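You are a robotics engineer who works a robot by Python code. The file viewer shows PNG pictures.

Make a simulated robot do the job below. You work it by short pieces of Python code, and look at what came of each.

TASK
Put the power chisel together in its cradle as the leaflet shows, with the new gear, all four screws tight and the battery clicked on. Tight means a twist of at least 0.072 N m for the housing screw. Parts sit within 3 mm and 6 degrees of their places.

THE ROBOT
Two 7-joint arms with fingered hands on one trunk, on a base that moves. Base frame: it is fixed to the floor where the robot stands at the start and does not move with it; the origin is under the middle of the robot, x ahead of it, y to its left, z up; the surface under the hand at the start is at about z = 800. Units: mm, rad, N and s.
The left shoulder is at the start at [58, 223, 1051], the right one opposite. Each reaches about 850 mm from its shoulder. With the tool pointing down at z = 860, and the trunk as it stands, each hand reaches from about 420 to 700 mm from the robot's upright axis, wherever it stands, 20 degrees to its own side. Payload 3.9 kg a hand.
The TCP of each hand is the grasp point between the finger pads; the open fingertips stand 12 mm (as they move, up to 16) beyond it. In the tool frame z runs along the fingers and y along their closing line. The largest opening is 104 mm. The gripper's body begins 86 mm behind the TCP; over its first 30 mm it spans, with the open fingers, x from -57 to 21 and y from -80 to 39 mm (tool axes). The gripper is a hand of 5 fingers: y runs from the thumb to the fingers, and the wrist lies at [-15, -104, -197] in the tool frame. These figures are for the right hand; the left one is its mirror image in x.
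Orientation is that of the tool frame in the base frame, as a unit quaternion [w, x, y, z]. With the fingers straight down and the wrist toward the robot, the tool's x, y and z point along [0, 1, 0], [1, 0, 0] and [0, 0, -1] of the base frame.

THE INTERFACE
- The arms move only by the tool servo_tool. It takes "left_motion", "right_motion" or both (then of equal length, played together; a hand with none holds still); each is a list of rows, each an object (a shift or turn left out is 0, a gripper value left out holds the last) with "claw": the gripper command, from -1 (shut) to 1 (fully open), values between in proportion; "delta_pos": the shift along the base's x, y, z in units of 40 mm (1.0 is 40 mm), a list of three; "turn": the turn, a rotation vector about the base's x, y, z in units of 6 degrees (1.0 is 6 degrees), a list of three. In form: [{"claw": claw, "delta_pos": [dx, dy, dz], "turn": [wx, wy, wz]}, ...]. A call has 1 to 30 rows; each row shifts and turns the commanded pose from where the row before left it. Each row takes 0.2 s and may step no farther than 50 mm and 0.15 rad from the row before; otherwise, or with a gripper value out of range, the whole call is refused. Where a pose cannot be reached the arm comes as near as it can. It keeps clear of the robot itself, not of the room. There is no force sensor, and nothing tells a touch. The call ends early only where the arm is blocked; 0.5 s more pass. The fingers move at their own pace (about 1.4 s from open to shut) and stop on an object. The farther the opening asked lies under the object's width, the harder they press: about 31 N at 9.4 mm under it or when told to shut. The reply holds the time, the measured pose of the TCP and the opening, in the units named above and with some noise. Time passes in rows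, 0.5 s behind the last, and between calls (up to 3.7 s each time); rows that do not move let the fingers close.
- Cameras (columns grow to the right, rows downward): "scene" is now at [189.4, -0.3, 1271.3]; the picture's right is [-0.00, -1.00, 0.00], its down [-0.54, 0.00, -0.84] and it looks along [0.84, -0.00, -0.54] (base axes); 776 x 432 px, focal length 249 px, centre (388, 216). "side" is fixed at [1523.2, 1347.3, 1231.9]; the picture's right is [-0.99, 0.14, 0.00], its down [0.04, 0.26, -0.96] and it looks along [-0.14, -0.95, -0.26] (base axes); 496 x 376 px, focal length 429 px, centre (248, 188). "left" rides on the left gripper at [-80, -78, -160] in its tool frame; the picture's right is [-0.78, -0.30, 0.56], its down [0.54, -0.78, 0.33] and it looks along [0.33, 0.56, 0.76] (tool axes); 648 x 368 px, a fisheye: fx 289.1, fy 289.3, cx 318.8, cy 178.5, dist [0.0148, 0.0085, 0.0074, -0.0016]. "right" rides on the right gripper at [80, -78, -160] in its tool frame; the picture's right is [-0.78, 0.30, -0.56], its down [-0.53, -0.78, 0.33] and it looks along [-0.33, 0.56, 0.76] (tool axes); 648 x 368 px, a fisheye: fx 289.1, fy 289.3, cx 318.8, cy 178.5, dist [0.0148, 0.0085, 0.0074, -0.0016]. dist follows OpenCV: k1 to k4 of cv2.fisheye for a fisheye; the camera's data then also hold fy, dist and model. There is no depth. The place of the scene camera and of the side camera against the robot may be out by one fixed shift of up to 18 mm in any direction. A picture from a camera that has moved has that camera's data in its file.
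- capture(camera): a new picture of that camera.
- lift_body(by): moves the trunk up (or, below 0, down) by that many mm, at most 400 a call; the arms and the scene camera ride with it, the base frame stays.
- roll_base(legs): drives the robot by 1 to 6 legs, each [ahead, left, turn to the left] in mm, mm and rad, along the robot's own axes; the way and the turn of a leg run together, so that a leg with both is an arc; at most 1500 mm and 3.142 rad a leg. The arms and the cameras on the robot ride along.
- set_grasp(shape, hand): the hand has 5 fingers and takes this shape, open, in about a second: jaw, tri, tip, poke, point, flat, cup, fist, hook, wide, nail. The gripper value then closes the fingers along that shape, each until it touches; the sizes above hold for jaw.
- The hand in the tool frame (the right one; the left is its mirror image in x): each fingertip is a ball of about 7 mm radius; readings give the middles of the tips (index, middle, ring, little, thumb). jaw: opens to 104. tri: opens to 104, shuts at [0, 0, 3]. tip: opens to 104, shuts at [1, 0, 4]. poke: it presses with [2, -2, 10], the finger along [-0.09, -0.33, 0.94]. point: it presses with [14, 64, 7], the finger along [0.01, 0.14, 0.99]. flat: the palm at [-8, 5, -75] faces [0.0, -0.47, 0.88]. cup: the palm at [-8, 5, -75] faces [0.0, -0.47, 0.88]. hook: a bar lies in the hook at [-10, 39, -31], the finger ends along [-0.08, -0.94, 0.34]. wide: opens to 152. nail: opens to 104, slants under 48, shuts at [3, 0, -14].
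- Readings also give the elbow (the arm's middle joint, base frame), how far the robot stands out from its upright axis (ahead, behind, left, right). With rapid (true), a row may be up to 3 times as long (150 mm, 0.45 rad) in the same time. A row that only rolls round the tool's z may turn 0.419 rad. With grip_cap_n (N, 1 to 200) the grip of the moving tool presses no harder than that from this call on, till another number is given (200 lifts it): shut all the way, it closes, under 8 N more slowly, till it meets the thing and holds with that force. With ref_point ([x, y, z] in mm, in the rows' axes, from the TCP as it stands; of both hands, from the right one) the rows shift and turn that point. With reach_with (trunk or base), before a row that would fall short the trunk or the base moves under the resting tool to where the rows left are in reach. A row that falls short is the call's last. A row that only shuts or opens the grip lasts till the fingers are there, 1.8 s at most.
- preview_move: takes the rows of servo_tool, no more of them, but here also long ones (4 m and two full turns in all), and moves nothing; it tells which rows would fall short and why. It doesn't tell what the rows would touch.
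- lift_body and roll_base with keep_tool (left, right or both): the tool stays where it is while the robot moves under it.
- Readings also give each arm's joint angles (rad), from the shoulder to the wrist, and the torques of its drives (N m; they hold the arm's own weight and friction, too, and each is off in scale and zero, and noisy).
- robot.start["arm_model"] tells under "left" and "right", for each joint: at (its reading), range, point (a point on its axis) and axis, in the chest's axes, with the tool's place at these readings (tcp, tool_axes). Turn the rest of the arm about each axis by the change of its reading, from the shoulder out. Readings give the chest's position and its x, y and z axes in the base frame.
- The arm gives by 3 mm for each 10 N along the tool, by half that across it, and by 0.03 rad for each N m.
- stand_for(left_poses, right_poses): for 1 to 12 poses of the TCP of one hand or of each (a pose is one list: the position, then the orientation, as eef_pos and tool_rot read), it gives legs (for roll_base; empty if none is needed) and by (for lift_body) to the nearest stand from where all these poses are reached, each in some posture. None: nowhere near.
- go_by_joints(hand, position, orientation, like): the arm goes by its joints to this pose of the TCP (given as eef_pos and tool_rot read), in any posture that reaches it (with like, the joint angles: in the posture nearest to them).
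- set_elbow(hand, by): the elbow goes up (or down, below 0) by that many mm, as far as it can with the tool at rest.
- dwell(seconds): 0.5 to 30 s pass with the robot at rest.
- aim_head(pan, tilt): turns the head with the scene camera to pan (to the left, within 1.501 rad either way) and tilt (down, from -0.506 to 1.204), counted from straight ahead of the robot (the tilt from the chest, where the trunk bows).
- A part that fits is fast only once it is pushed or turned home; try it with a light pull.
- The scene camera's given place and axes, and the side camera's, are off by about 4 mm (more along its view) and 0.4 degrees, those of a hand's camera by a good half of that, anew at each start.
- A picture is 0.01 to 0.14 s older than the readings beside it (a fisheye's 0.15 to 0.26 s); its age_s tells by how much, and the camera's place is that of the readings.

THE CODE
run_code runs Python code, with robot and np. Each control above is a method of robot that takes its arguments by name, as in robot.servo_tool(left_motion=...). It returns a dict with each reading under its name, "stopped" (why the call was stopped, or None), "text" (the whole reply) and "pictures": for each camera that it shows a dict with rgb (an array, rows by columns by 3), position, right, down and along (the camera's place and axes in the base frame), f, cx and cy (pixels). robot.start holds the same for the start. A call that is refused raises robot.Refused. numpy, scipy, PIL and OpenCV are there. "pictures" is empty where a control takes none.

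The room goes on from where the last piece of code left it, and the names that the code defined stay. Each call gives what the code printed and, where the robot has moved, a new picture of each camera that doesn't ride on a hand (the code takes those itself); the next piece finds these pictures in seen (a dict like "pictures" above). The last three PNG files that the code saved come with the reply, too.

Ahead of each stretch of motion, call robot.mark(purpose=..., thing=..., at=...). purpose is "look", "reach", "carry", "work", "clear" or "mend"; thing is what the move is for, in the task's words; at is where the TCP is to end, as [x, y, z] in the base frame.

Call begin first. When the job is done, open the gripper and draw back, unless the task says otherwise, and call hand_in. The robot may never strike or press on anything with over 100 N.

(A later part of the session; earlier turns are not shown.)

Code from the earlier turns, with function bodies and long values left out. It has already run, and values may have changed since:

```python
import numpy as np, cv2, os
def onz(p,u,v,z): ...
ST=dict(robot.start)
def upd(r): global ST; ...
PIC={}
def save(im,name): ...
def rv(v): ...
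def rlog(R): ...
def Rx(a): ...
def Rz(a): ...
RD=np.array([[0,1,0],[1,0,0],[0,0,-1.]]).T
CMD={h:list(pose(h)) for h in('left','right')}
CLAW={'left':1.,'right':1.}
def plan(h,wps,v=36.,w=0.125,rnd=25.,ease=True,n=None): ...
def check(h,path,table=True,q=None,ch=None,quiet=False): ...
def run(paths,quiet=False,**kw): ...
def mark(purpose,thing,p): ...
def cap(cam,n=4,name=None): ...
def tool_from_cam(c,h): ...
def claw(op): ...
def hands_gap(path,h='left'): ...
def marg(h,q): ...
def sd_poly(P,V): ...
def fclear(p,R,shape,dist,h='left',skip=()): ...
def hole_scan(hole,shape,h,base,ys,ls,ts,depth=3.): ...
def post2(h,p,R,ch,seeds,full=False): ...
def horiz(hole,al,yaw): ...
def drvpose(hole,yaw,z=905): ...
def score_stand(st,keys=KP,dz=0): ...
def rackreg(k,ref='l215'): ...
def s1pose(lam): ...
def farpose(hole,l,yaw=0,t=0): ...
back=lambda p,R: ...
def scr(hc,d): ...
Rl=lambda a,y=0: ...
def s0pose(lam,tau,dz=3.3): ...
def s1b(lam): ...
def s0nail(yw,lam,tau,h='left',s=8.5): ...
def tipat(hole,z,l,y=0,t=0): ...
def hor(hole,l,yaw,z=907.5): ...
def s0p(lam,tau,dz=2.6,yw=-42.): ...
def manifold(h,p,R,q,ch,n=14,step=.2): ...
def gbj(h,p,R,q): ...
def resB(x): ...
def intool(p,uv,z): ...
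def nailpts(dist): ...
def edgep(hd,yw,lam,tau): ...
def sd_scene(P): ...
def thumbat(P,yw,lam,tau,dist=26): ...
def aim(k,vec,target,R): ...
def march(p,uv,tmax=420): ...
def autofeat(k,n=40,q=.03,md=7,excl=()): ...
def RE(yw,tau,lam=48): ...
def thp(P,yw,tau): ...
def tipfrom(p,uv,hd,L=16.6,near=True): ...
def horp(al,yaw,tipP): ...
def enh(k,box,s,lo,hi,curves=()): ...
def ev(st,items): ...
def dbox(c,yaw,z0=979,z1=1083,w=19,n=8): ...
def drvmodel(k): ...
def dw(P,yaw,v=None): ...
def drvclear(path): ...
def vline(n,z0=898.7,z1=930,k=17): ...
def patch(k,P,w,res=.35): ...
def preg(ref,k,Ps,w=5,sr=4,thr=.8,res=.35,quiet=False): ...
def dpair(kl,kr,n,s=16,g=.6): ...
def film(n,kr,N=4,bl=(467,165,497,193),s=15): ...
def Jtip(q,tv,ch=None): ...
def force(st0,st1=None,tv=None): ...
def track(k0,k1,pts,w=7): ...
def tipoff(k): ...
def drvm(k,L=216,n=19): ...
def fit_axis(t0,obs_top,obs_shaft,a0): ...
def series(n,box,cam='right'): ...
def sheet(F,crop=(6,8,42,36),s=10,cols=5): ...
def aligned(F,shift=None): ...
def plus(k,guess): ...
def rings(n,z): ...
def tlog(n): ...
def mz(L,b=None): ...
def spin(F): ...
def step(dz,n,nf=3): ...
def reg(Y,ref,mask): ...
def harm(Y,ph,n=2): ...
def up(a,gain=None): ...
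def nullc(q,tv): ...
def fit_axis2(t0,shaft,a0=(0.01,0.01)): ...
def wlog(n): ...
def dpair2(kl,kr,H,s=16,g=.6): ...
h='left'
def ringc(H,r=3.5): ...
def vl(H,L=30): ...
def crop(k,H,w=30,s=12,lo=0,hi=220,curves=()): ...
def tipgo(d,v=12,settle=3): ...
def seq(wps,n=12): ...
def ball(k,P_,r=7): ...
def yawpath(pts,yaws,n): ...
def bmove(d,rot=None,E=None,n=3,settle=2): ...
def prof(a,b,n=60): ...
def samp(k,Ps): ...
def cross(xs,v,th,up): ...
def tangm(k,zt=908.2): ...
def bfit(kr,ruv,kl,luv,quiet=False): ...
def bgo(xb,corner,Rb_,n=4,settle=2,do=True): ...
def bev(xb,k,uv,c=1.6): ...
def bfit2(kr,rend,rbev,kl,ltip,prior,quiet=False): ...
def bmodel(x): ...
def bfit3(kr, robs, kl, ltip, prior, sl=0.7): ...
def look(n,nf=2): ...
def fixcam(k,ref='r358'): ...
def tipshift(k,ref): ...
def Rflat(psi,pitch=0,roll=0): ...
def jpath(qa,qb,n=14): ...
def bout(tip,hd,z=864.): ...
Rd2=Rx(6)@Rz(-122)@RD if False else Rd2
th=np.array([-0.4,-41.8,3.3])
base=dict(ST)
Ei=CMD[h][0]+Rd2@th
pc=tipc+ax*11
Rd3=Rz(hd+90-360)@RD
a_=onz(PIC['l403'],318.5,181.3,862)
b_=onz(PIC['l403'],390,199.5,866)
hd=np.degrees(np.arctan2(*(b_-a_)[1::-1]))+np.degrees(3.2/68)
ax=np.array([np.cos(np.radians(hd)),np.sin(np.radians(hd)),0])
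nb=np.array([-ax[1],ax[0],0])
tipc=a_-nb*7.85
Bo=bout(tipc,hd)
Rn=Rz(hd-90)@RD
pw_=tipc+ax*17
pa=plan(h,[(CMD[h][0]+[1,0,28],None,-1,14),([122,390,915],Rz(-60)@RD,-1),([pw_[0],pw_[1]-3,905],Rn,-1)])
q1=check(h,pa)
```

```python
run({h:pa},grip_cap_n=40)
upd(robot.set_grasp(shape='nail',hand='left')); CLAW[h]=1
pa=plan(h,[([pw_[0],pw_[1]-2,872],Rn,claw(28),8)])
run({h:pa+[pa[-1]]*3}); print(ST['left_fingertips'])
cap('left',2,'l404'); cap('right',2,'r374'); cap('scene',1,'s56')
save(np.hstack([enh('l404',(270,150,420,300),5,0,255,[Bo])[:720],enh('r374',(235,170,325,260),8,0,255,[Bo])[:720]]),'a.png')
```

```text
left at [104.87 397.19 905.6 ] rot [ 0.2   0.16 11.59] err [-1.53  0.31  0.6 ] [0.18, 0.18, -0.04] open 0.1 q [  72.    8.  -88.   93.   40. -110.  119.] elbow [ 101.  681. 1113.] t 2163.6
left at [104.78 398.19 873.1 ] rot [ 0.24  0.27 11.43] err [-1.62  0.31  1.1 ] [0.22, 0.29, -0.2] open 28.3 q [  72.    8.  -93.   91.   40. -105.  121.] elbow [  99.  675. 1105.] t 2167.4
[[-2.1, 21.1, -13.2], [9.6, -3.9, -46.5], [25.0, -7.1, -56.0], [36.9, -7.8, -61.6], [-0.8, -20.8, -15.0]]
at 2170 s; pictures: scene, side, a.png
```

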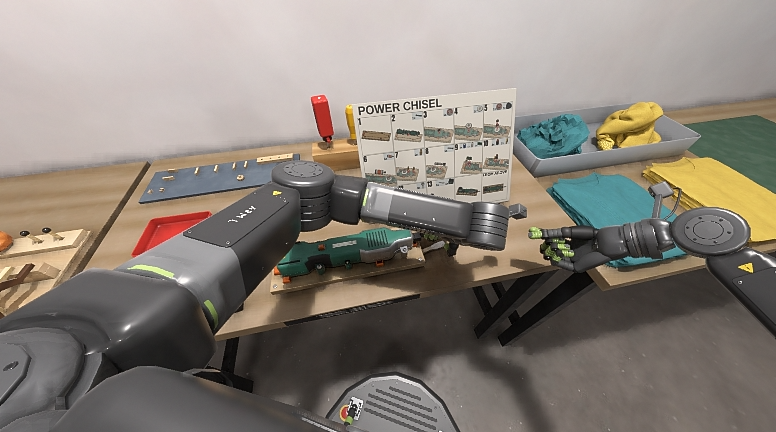

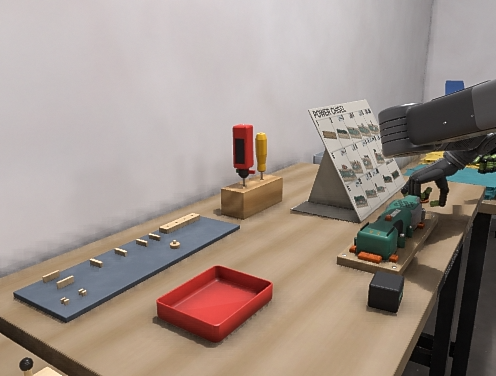

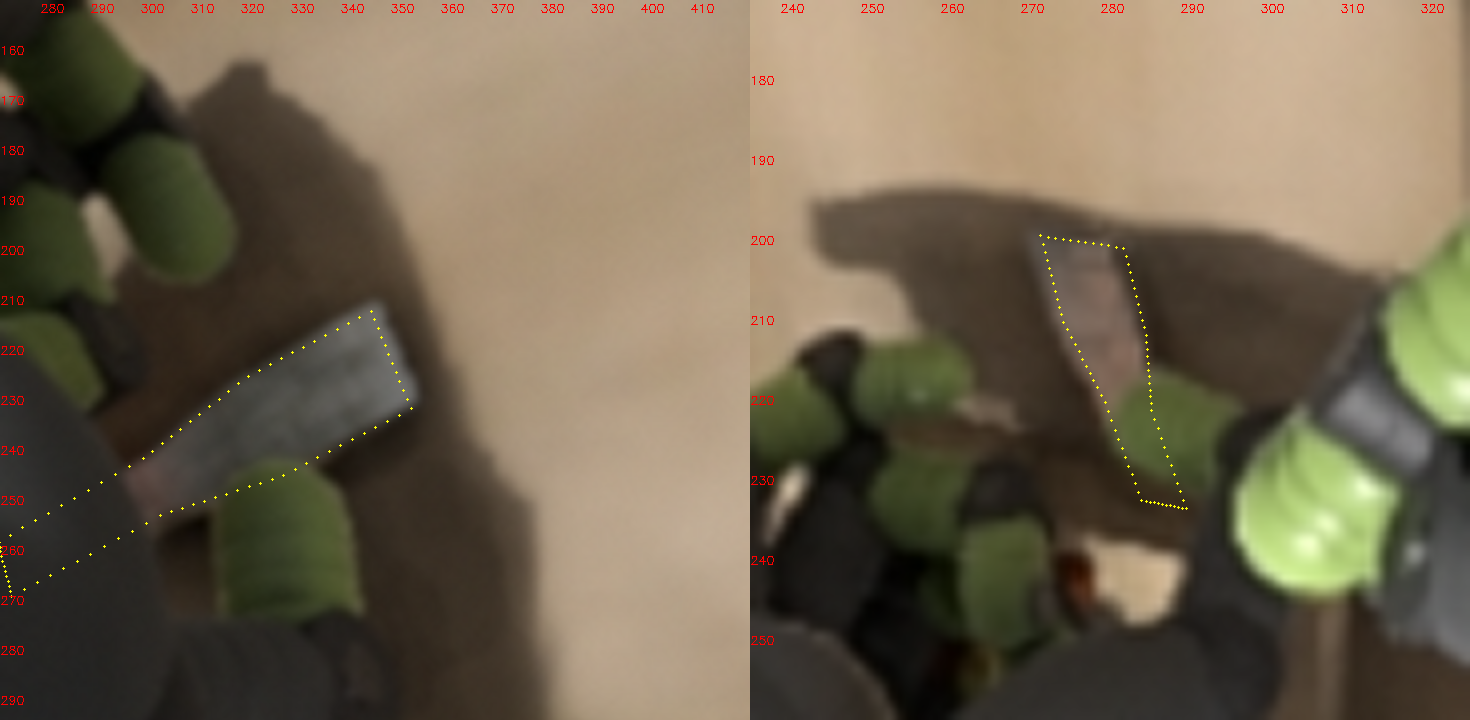

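```python
pw_=tipc+ax*13.5+[0.8,0,0]; pw_[2]=853.0
base=dict(ST)
pa=plan(h,[(pw_+[0,0,6],Rn,claw(27),8),(pw_,Rn,None,3)])
run({h:pa+[pa[-1]]*2}); print(force(base)[0])
run({h:[(pw_,Rn,-1)]*3},grip_cap_n=5); print(ST['left_fingertips'])
cap('left',1,'l405'); save(enh('l405',(270,150,420,300),5,0,255,[Bo]),'a.png')
```

```text
left at [106.93 395.96 854.  ] rot [ 0.5   0.28 11.33] err [-0.98 -0.5   1.  ] [0.47, 0.33, -0.3] open 28.5 q [  70.    8.  -94.   88.   38. -103.  121.] elbow [  96.  676. 1096.] t 2174.1
[-0.8 -0.5  1.2]
left at [107.5  396.07 854.5 ] rot [ 0.24  0.27 11.33] err [-0.4  -0.39  1.5 ] [0.22, 0.29, -0.3] open 10.1 q [  70.    8.  -94.   88.   38. -103.  121.] elbow [  96.  676. 1096.] t 2176.6
[[-4.6, 11.4, -13.6], [9.2, -2.6, -56.6], [24.6, -5.8, -64.1], [35.4, -6.6, -68.5], [-3.5, -15.4, -14.4]]
at 2177 s; pictures: scene, side, a.png
```

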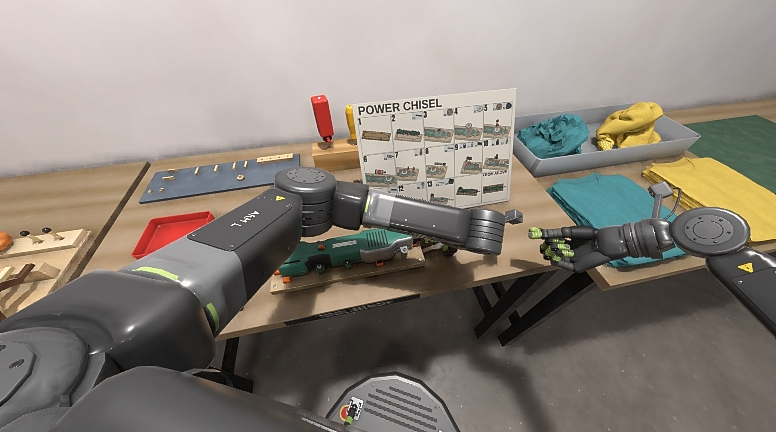

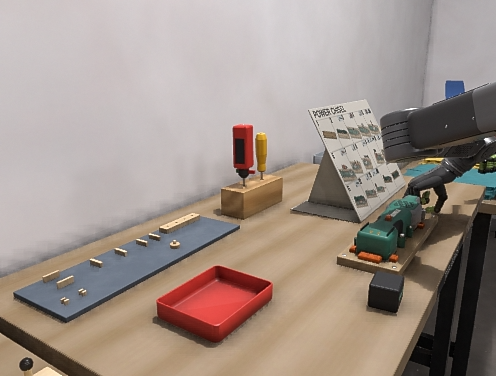

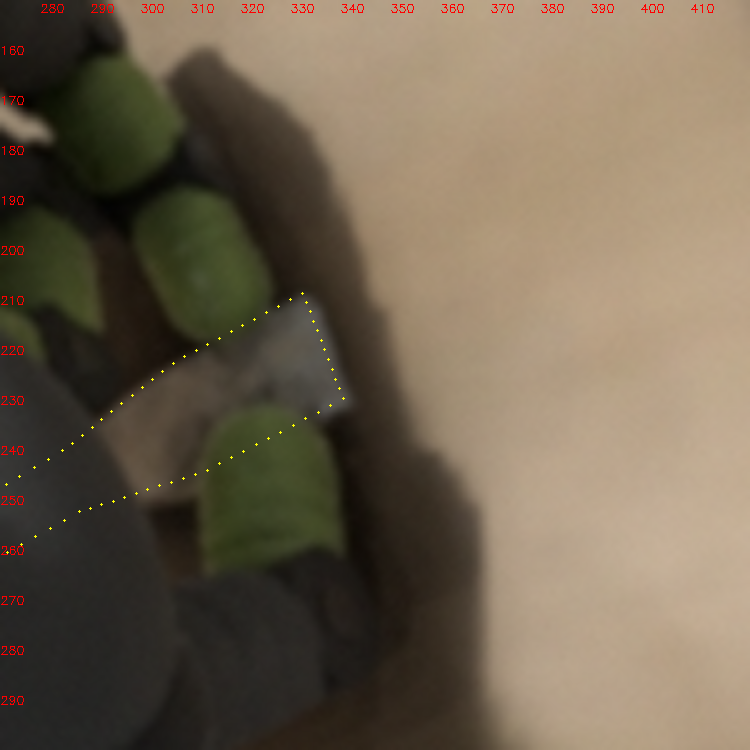

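```python
Rn2=Rz(3)@RD; p2=pw_+[1,-35,2]
pa=plan(h,[(p2,Rn2,None,6)])
run({h:pa+[pa[-1]]*1}); print(ST['left_fingertips'])
run({h:[(p2,Rn2,claw(26))]*1+[(p2+[0,0,3],Rn2,claw(26))]*2},grip_cap_n=40); print(ST['left_fingertips'])
cap('left',1,'l406'); cap('right',1,'r375')
Bo=bout(tipc+[-1,-35,0],93)
save(np.hstack([enh('l406',(270,150,420,300),5,0,255,[Bo])[:720],enh('r375',(235,160,325,250),8,0,255,[Bo])[:720]]),'a.png')
```

```text
left at [106.87 362.61 854.8 ] rot [0.09 0.21 3.18] err [-2.04  1.16 -0.2 ] [0.09, 0.21, 0.18] open 10.1 q [ 72.   4. -96.  84.  38. -97. 114.] elbow [  91.  656. 1105.] t 2181.3
[[-3.5, 12.2, -13.1], [9.2, -4.1, -54.5], [25.0, -4.9, -60.1], [35.4, -7.5, -67.6], [-3.5, -15.4, -14.4]]
left at [107.79 361.15 858.7 ] rot [0.09 0.21 3.18] err [-1.12 -0.31  0.7 ] [0.09, 0.21, 0.18] open 26.2 q [ 72.   5. -95.  84.  38. -97. 114.] elbow [  92.  659. 1108.] t 2183.4
[[-1.5, 21.3, -12.3], [9.0, -4.4, -46.5], [25.5, -7.2, -56.6], [38.1, -9.4, -62.0], [-2.0, -20.6, -15.5]]
at 2185 s; pictures: scene, side, a.png
```

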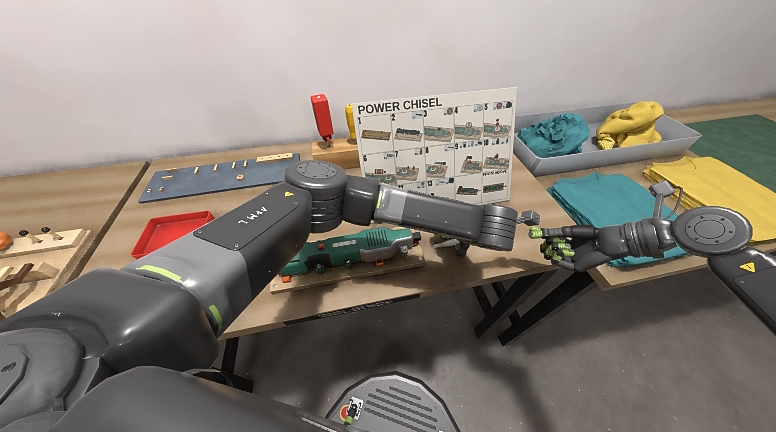

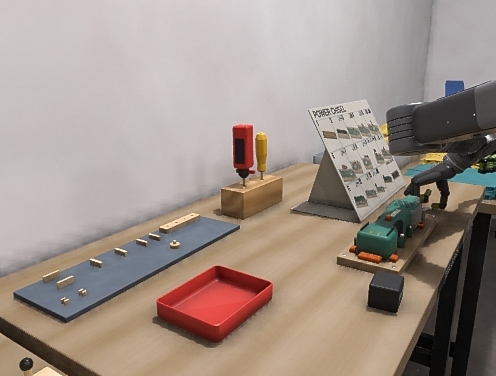

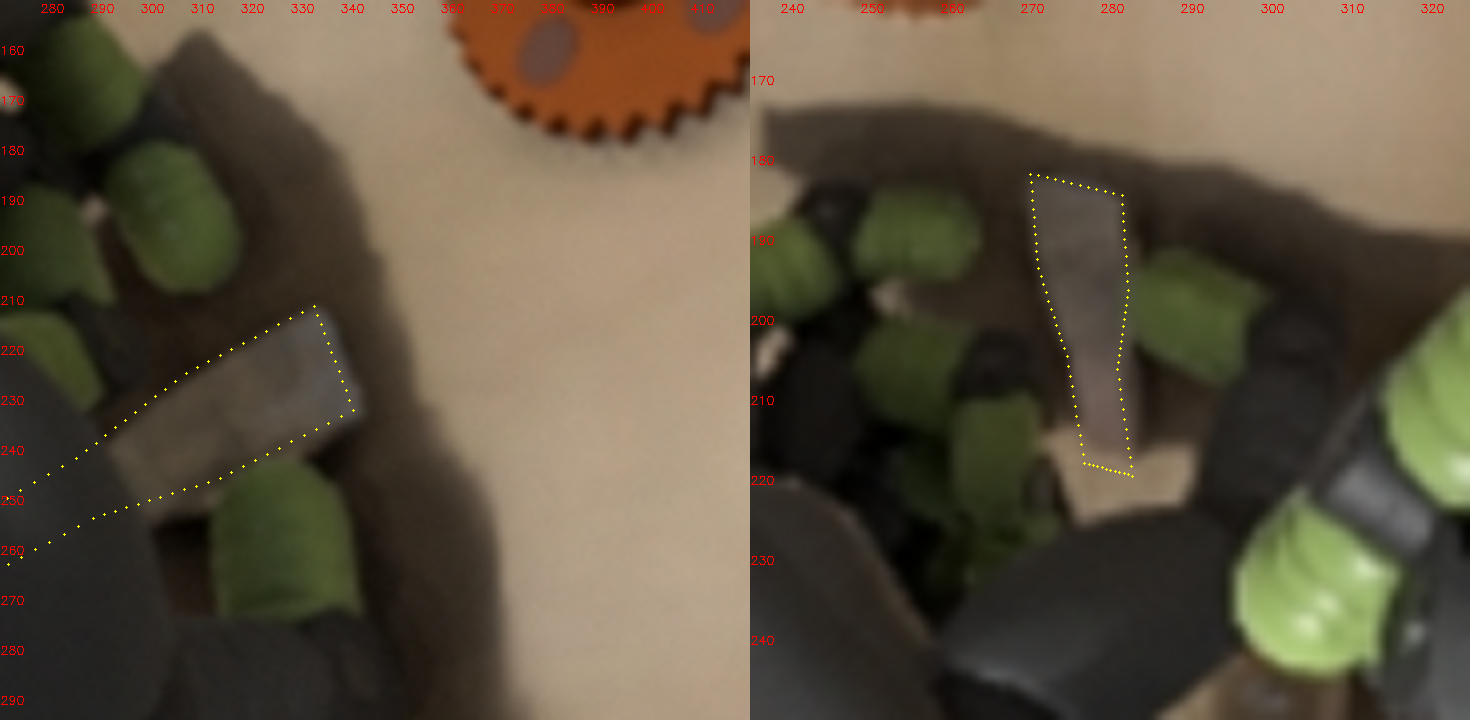

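```python
pt,Rt=tool_from_cam(PIC['l406'],'left')[:2]
a_=onz(PIC['l406'],334,211.3,861.5); b_=onz(PIC['l406'],342.5,233,861.5); tc=(a_+b_)/2; print(a_,b_,Rt.T@(tc-pt),pt)
c_=onz(PIC['l406'],292,238.5,865.5); d_=onz(PIC['l406'],301,254.5,864); print(c_,d_)
hd=94.; ax=np.array([np.cos(np.radians(hd)),np.sin(np.radians(hd)),0])
p3=tc+ax*37.5+[1.2,0,0]; p3[2]=853.0; Rn3=Rz(4)@RD; print(p3)
pa=plan(h,[(p3+[0,0,5],Rn3,claw(23),8),(p3,Rn3,None,3)])
run({h:pa+[pa[-1]]*2})
cap('left',1,'l407')
pt,Rt=tool_from_cam(PIC['l407'],'left')[:2]; print(Rt.T@(tc-pt))
save(enh('l407',(270,150,420,300),5,0,255,[bout(tc,hd)]),'a.png')
```

```text
[116.47 348.11 861.5 ] [100.06 347.09 861.5 ] [-13.54  -1.24  -2.15] [108.74 361.19 859.39]
[111.4  382.69 865.5 ] [ 98.42 379.63 864.  ]
[106.85 385.01 853.  ]
left at [105.88 385.03 852.9 ] rot [0.09 0.21 4.05] err [-0.96  0.02 -0.1 ] [0.09, 0.21, 0.05] open 23.4 q [ 71.   8. -96.  89.  37. -99. 116.] elbow [  97.  680. 1102.] t 2188.9
[-37.05  -2.05  -8.01]
at 2190 s; pictures: scene, side, a.png
```

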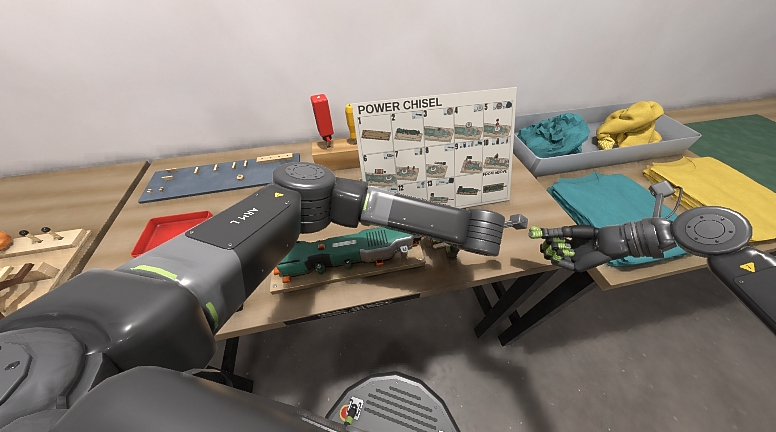

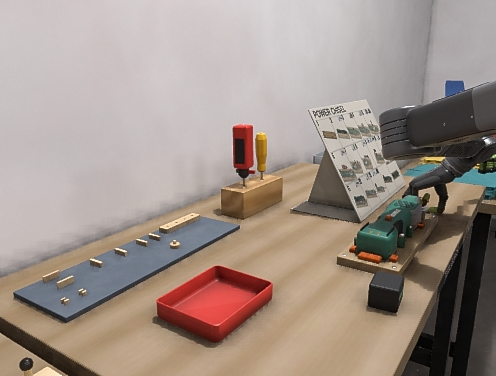

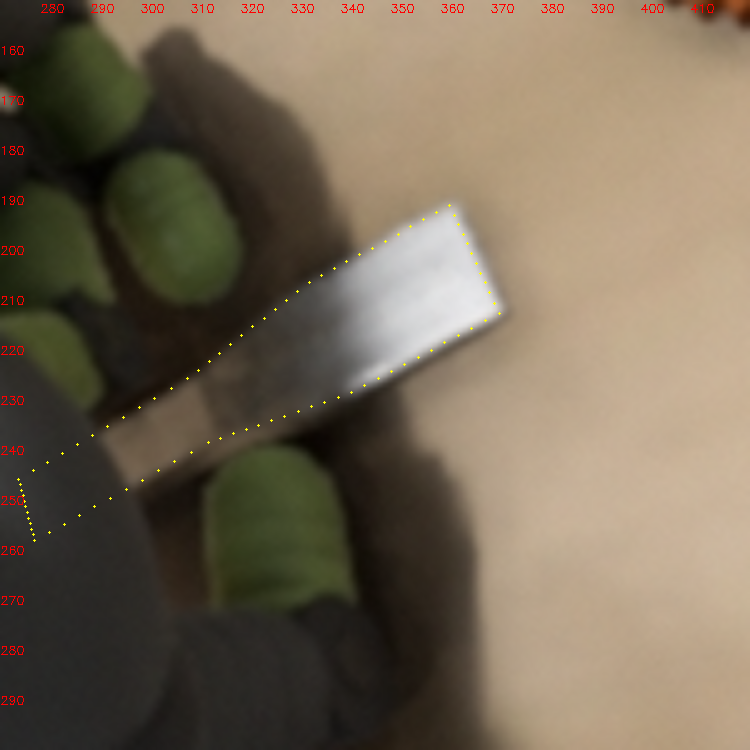

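```python
ks=[k for k in PIC if k[0]=='l' and k[1:].isdigit() and 366<=int(k[1:])<=388]
ks=sorted(ks,key=lambda k:int(k[1:]))+['l407']
ims=[]
for k in ks:
    im=np.array(enh(k,(315,170,395,245),3,20,255)).copy(); cv2.putText(im,k+' z%.0f'%tool_from_cam(PIC[k],'left')[0][2],(25,215),0,0.55,(255,255,0),1); ims.append(im)
while len(ims)%6: ims.append(ims[-1]*0)
save(np.vstack([np.hstack(ims[i:i+6]) for i in range(0,len(ims),6)]),'a.png')
save(np.hstack([enh('l407',(330,185,380,235),12,150,255),enh('l403',(308,170,358,220),12,40,140)]),'b.png')
```

```text
at 2190 s; pictures: a.png, b.png
```

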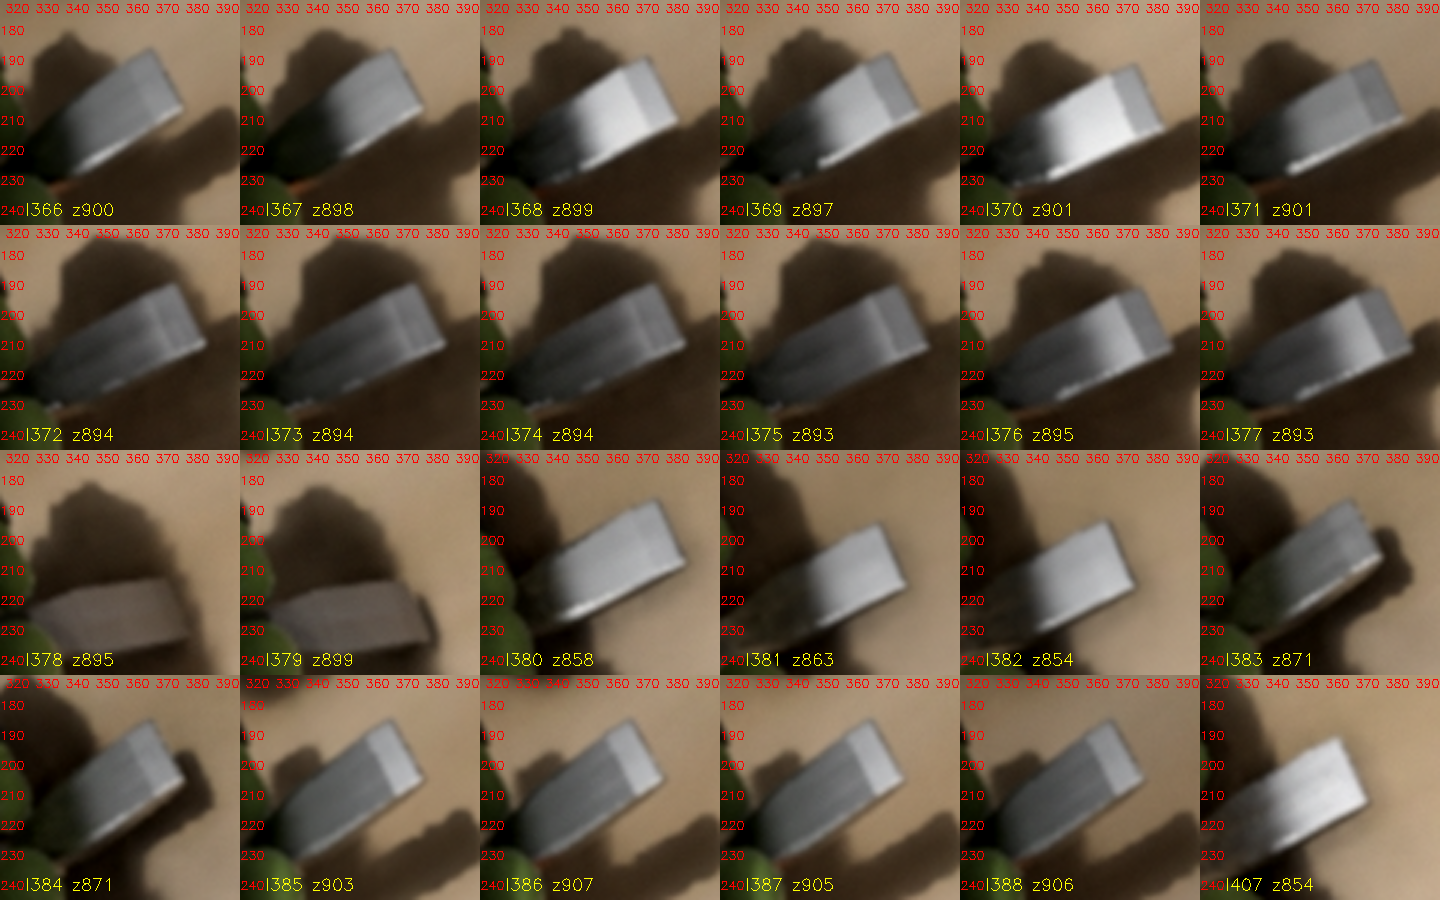

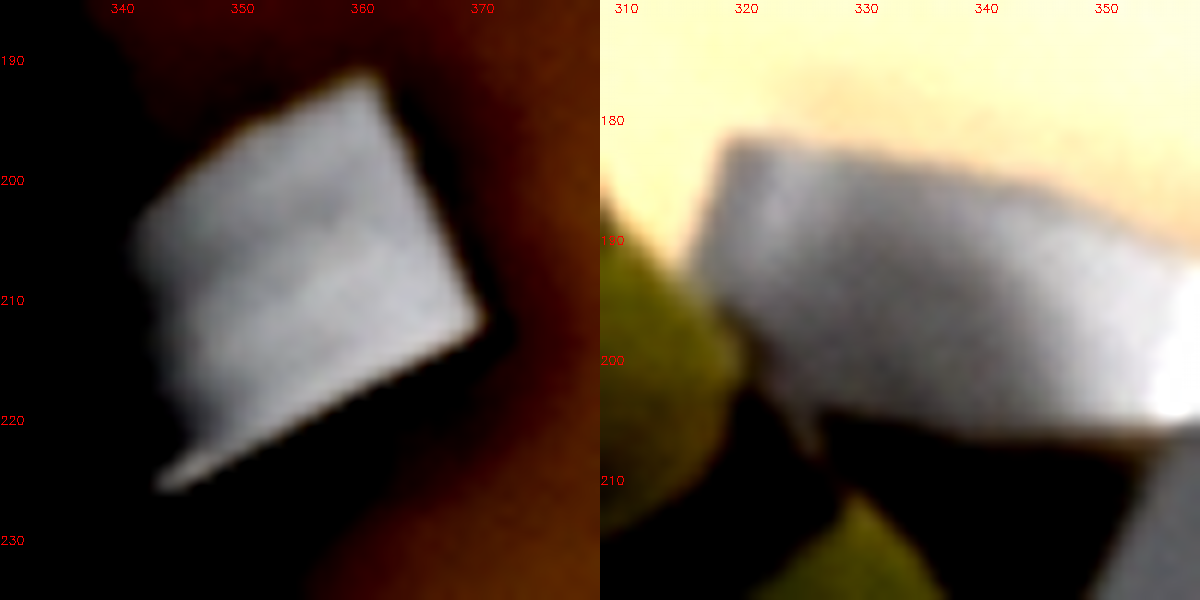

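```python
p3=CMD[h][0].copy()
run({h:[(p3+[0,0.3,-0.4],Rn3,-1)]*3},grip_cap_n=5); print(ST['left_fingertips'])
mark('carry','blade',[110,388,912])
rows=[(p3+[0,0,z],Rn3,-1) for z in (3,8,15)]
run({h:rows},quiet=True)
pa=plan(h,[([110,388,912],Rz(0)@RD,-1,8)],ease=False)
run({h:pa+[pa[-1]]*2}); print(ST['left_fingertips'])
cap('left',1,'l408'); cap('right',2,'r376')
save(np.hstack([enh('l408',(270,150,420,300),5,0,255)[:720],enh('r376',(235,180,325,270),8,0,255)[:720]]),'a.png')
```

```text
left at [105.76 385.32 853.1 ] rot [0.09 0.21 4.05] err [-1.09  0.01  0.5 ] [0.09, 0.21, 0.05] open 7.7 q [ 71.   8. -96.  89.  37. -99. 116.] elbow [  97.  680. 1102.] t 2193.6
[[-3.4, 9.7, -14.1], [8.9, -3.6, -55.1], [25.2, -7.3, -62.0], [36.1, -7.1, -67.9], [-3.2, -13.2, -14.7]]
left at [109.58 385.41 912.  ] rot [0.03 0.36 0.  ] err [-0.42 -2.59  0.  ] [0.03, 0.36, 0.0] open 0.0 q [  76.   11.  -92.   96.   42. -102.  112.] elbow [ 111.  683. 1131.] t 2197.1
[[-3.2, 3.1, -14.2], [7.6, -2.6, -57.0], [24.5, -5.2, -63.5], [36.9, -5.7, -68.6], [-2.9, -7.2, -14.8]]
at 2199 s; pictures: scene, side, a.png
```

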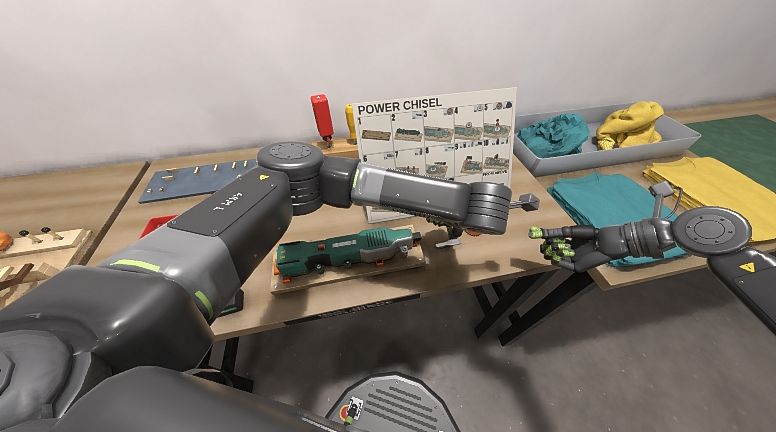

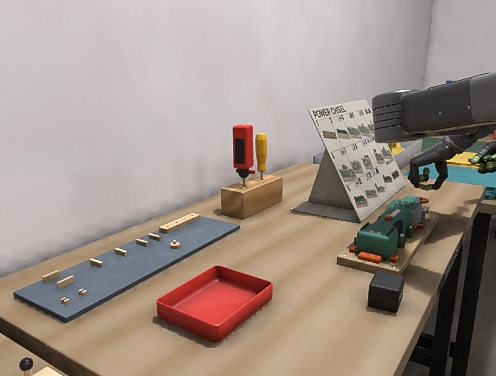

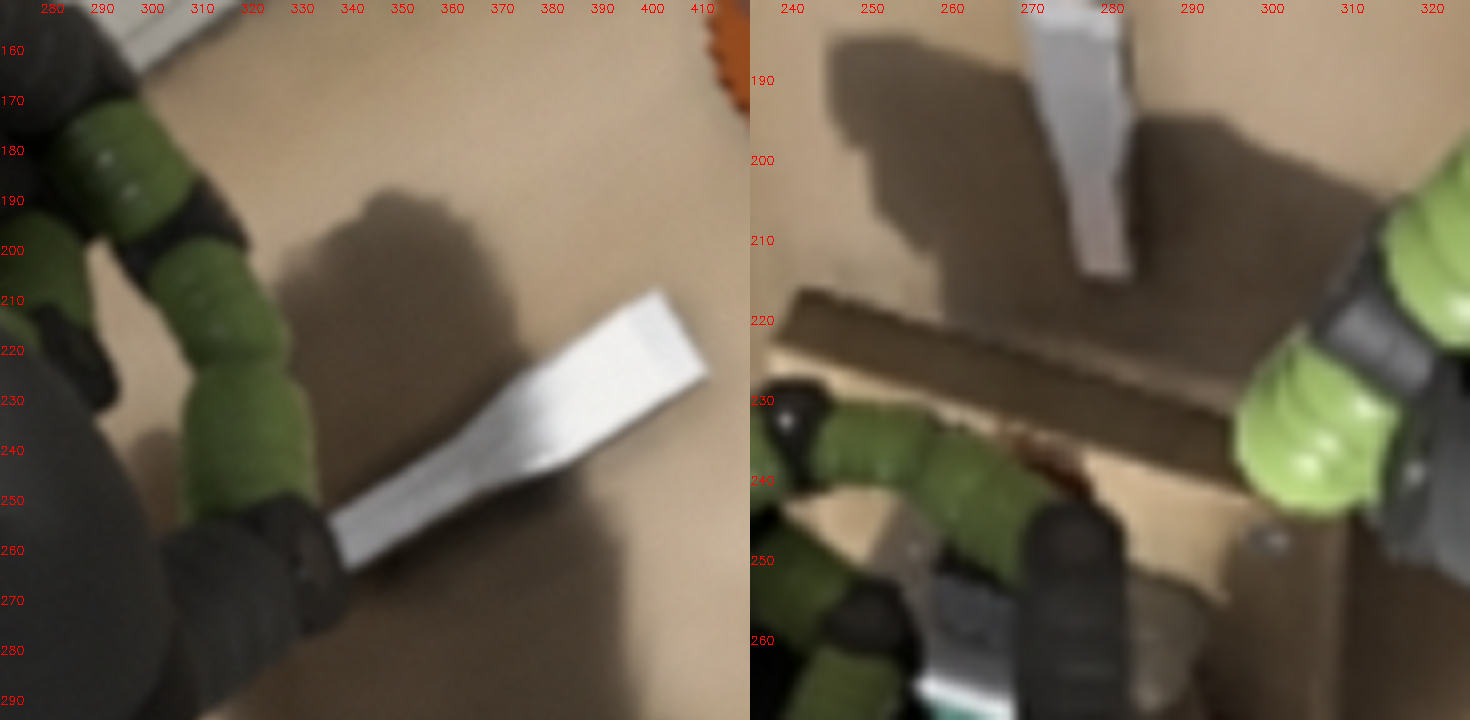

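```python
a_=onz(PIC['l408'],401.3,207.7,861.5); b_=onz(PIC['l408'],411.3,224.5,861.5); tc=(a_+b_)/2
e_=(onz(PIC['l408'],335.5,253.7,866)+onz(PIC['l408'],339.5,264,866))/2
hd=np.degrees(np.arctan2(*(e_-tc)[1::-1])); print(tc,e_,hd,np.linalg.norm(e_-tc))
ax=np.array([np.cos(np.radians(hd)),np.sin(np.radians(hd)),0])
p3=tc+ax*38+[1.2,0,0]; p3[2]=851.2; Rn3=Rz(hd-90)@RD; print(p3)
mark('mend','blade',p3)
pa=plan(h,[(p3+[0,0,9],Rn3,claw(21),14),(p3+[0,0,4],Rn3,None,3)])
run({h:pa+[pa[-1]]*2},grip_cap_n=40); base=dict(ST)
run({h:[(p3+[0,0,2],Rn3,CLAW[h])]+[(p3,Rn3,CLAW[h])]*3}); print(force(base)[0],ST['left_fingertips'])
cap('left',1,'l409')
pt,Rt=tool_from_cam(PIC['l409'],'left')[:2]; print(Rt.T@(tc-pt))
save(np.hstack([enh('l409',(270,150,420,300),5,0,255,[bout(tc,hd)]),enh('l382',(270,150,420,300),5,0,255)]),'a.png')
```

```text
[107.86 342.3  861.5 ] [103.27 406.98 866.  ] 94.06000056074029 64.99502126528748
[106.37 380.2  851.2 ]
left at [106.24 380.91 854.6 ] rot [0.14 0.31 3.8 ] err [-0.13  0.71 -0.6 ] [0.13, 0.32, -0.26] open 20.7 q [ 71.   7. -96.  88.  38. -98. 116.] elbow [  99.  675. 1102.] t 2201.7
left at [105.74 380.72 852.1 ] rot [0.05 0.1  3.95] err [-0.64  0.52  0.9 ] [0.04, 0.11, -0.11] open 21.0 q [ 71.   7. -96.  88.  37. -98. 116.] elbow [  92.  670. 1097.] t 2202.9
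[-0.3  2.5  4.3] [[-2.9, 18.1, -13.6], [9.1, -3.4, -47.7], [25.6, -7.5, -55.8], [36.9, -9.2, -62.8], [-1.4, -17.7, -15.5]]
[-37.93  -1.78  -8.39]
at 2204 s; pictures: scene, side, a.png
```

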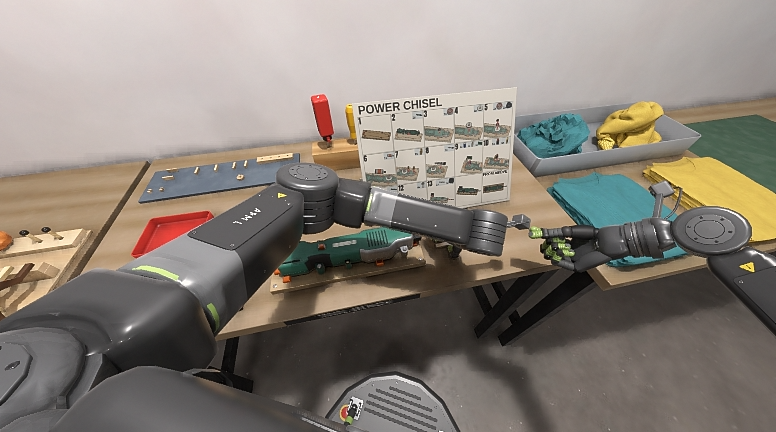

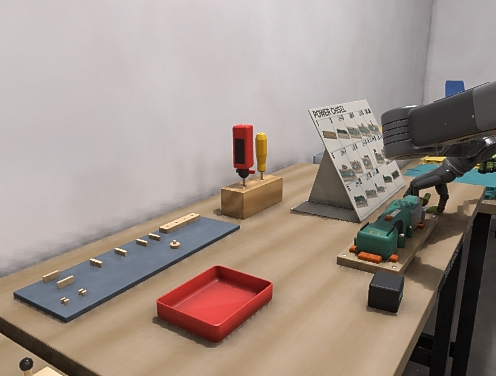

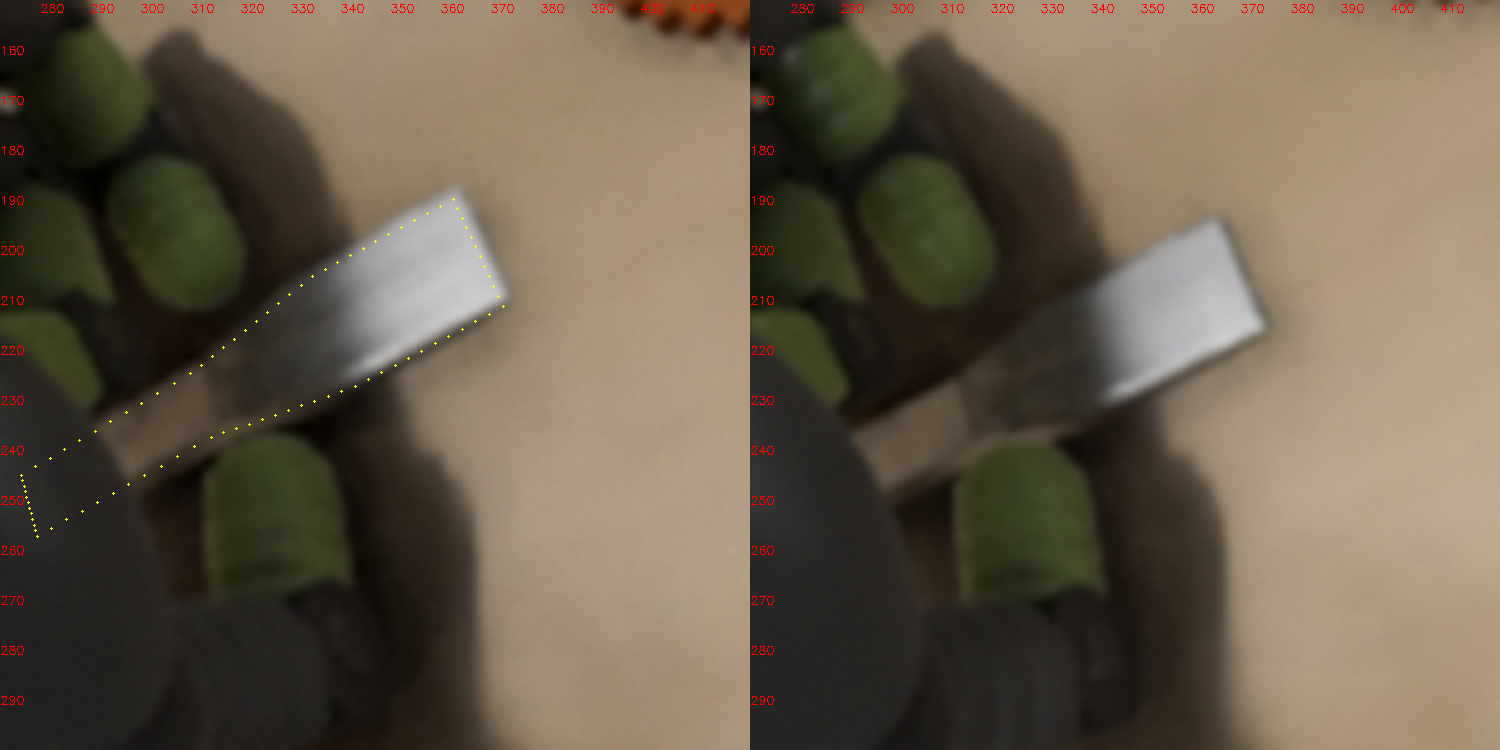

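```python
run({h:[(p3,Rn3,-1)]*3},grip_cap_n=5); print(ST['left_fingertips'])
cap('left',1,'l410')
run({h:[(p3+[0,0,z],Rn3,-1) for z in (6,14,14)]}); print(ST['left_fingertips'])
cap('left',1,'l411')
save(np.hstack([enh('l410',(270,150,420,300),5,0,255),enh('l411',(270,150,420,300),5,0,255)]),'a.png')
```

```text
left at [105.94 380.64 851.9 ] rot [0.05 0.1  3.95] err [-0.43  0.44  0.7 ] [0.04, 0.11, -0.11] open 9.3 q [ 71.   7. -96.  88.  37. -98. 116.] elbow [  92.  670. 1097.] t 2207.1
[[-3.6, 9.8, -14.2], [9.0, -4.6, -50.6], [25.3, -6.6, -59.6], [35.9, -9.3, -65.4], [-3.0, -12.3, -16.0]]
left at [105.73 380.58 865.4 ] rot [0.24 0.27 3.8 ] err [-0.64  0.38  0.2 ] [0.23, 0.28, -0.26] open 5.2 q [  72.    8.  -94.   89.   38. -100.  115.] elbow [  97.  673. 1105.] t 2209.1
[[-4.2, 8.9, -14.1], [7.8, -2.5, -53.6], [24.5, -6.9, -61.6], [35.8, -6.9, -66.3], [-2.8, -11.1, -15.2]]
at 2210 s; pictures: scene, side, a.png
```

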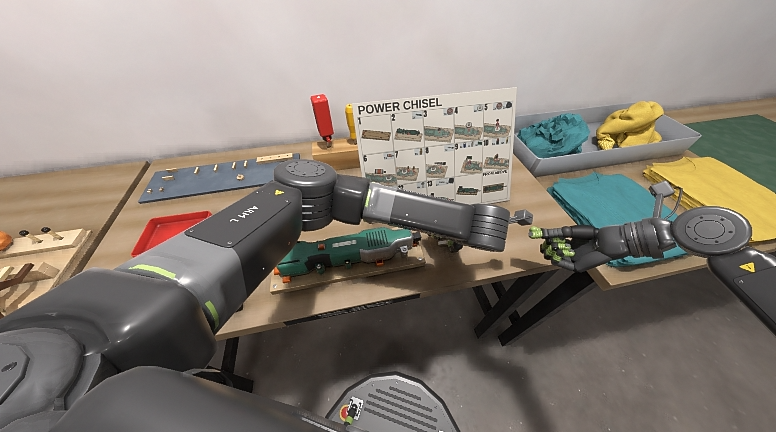

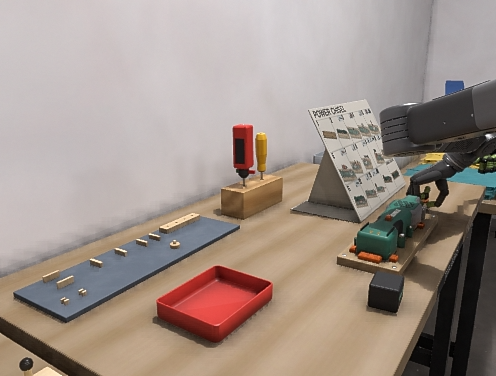

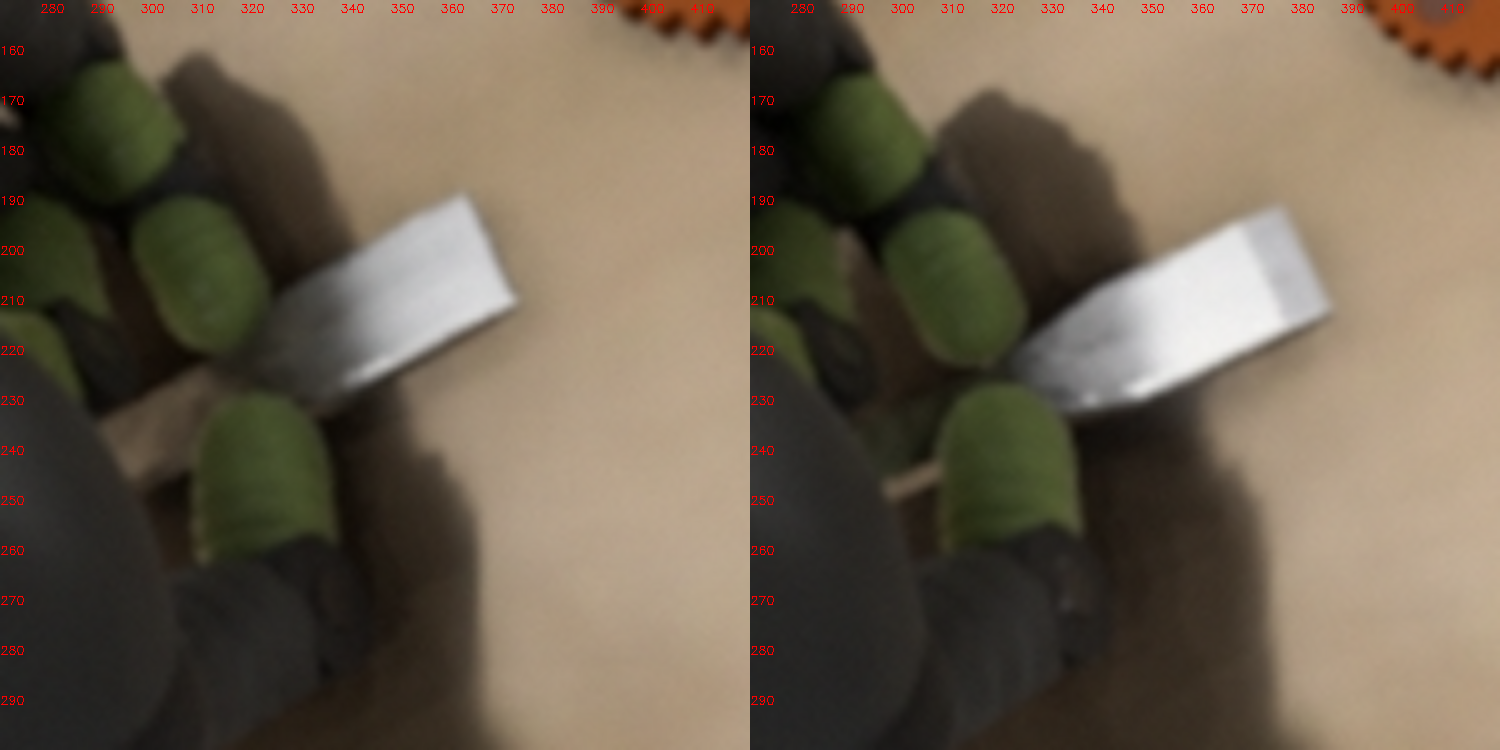

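```python
cap('right',2,'r377'); cap('left',1,'l412'); cap('scene',1,'s57'); tipshift('l412','l411')
save(np.hstack([enh('r377',(250,170,310,230),13,0,255),enh('s57',(425,222,475,272),16,0,255)[:780]]),'a.png')
for z in (-8,-4,0,4):
    a_,b_=intool(PIC['l412'],(376,191),z),intool(PIC['l412'],(385.5,211.5),z); print(z,((a_+b_)/2).round(1),np.linalg.norm(a_-b_).round(2))
```

```text
tip shift l412 [1.35 0.25] 1.0
-8 [-45.8  -6.9  -8. ] 14.48
-4 [-44.9  -5.1  -4. ] 14.87
0 [-44.   -3.2   0. ] 15.25
4 [-43.1  -1.3   4. ] 15.64
at 2214 s; pictures: a.png
```

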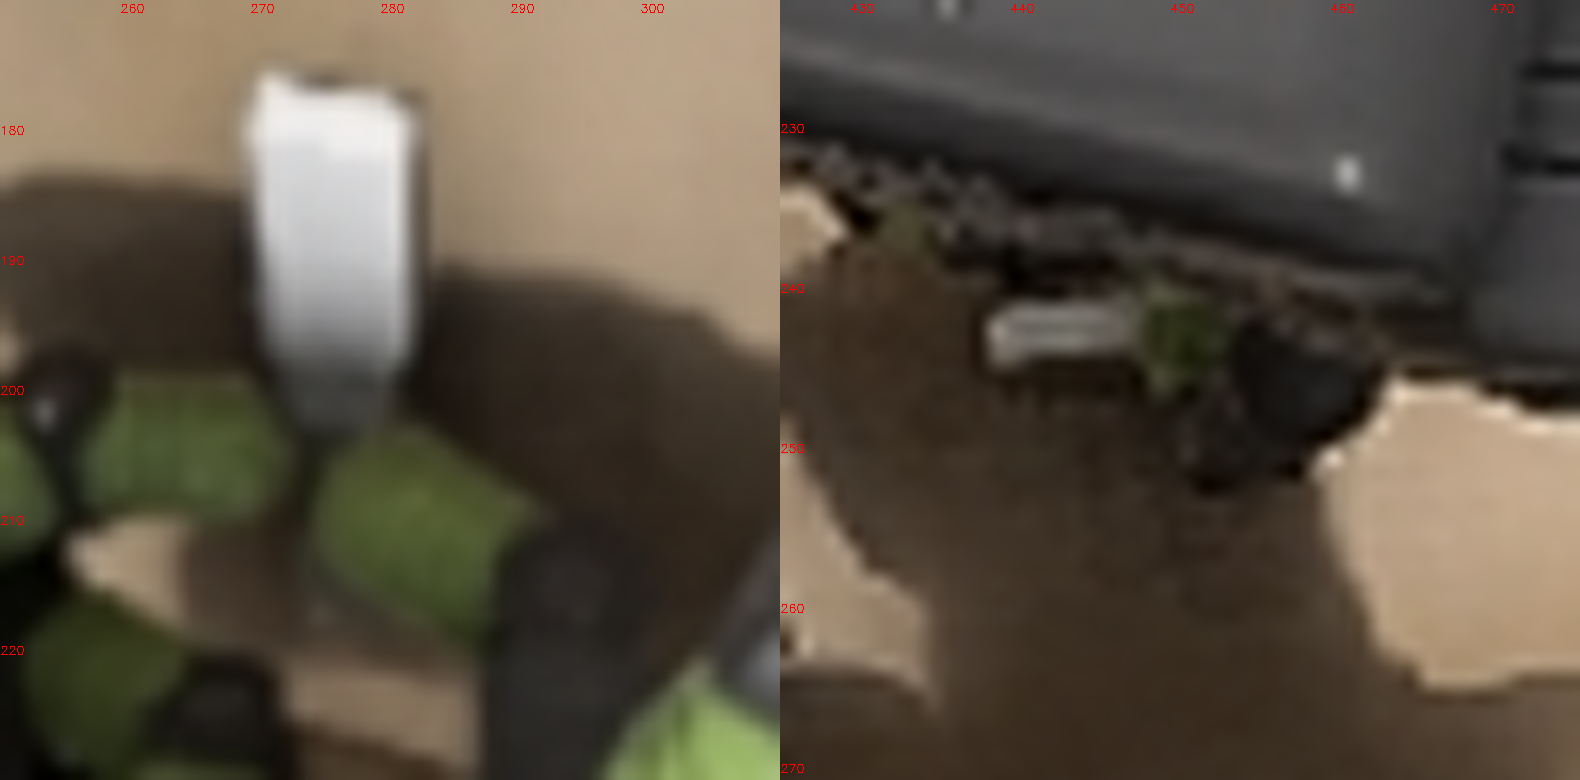

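```python
run({h:[(p3+[0,0,z],Rn3,-1) for z in (9,5,2,0.3,0.3,0.3)]},grip_cap_n=7); print(ST['left_fingertips'])
cap('left',1,'l413')
Et=p3+Rn3@np.array([26,-1.5,-8.]); rows=[]
for ang,dz in ((-4,1),(-8,2),(-12,3.5),(-14,7),(-14,12),(-14,12),(-14,12)):
    Rr_=rv(np.radians(-ang)*(Rn3[:,1]*-1)); rows.append((Et+[0,0,dz]+Rr_@(p3+[0,0,0.3]-Et),Rr_@Rn3,-1))
print(rows[-1][0],np.degrees(rlog(rows[-1][1]@RD.T)))
run({h:rows}); print(ST['left_fingertips'])
cap('left',1,'l414'); cap('right',1,'r378')
save(np.hstack([enh('l413',(280,160,410,290),4,0,255),enh('l414',(280,160,410,290),4,0,255),enh('r378',(245,165,310,230),8,0,255)]),'a.png')
```

```text
left at [106.17 379.5  856.7 ] rot [-0.1   0.05  3.95] err [-0.2  -0.71  5.2 ] [-0.11, 0.04, -0.11] open 1.1 q [ 72.   7. -96.  88.  38. -98. 116.] elbow [  96.  673. 1106.] t 2217.3
[[-3.9, 3.7, -16.1], [8.2, -3.9, -51.7], [24.9, -7.6, -60.3], [36.3, -7.4, -66.1], [-2.1, -6.8, -16.4]]
[106.45 379.12 870.02] [-13.99  -0.5    4.04]
left at [106.2  380.06 868.6 ] rot [-13.83  -0.27   4.07] err [-0.25  0.95 -1.42] [0.16, 0.23, 0.01] open 0.2 q [ 70.  15. -95. 100.  30. -93. 126.] elbow [ 114.  713. 1098.] t 2219.8
[[-4.7, 4.0, -14.9], [7.3, -3.6, -58.3], [24.9, -3.4, -65.7], [36.1, -4.4, -71.0], [-3.3, -6.8, -15.8]]
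at 2221 s; pictures: scene, side, a.png
```

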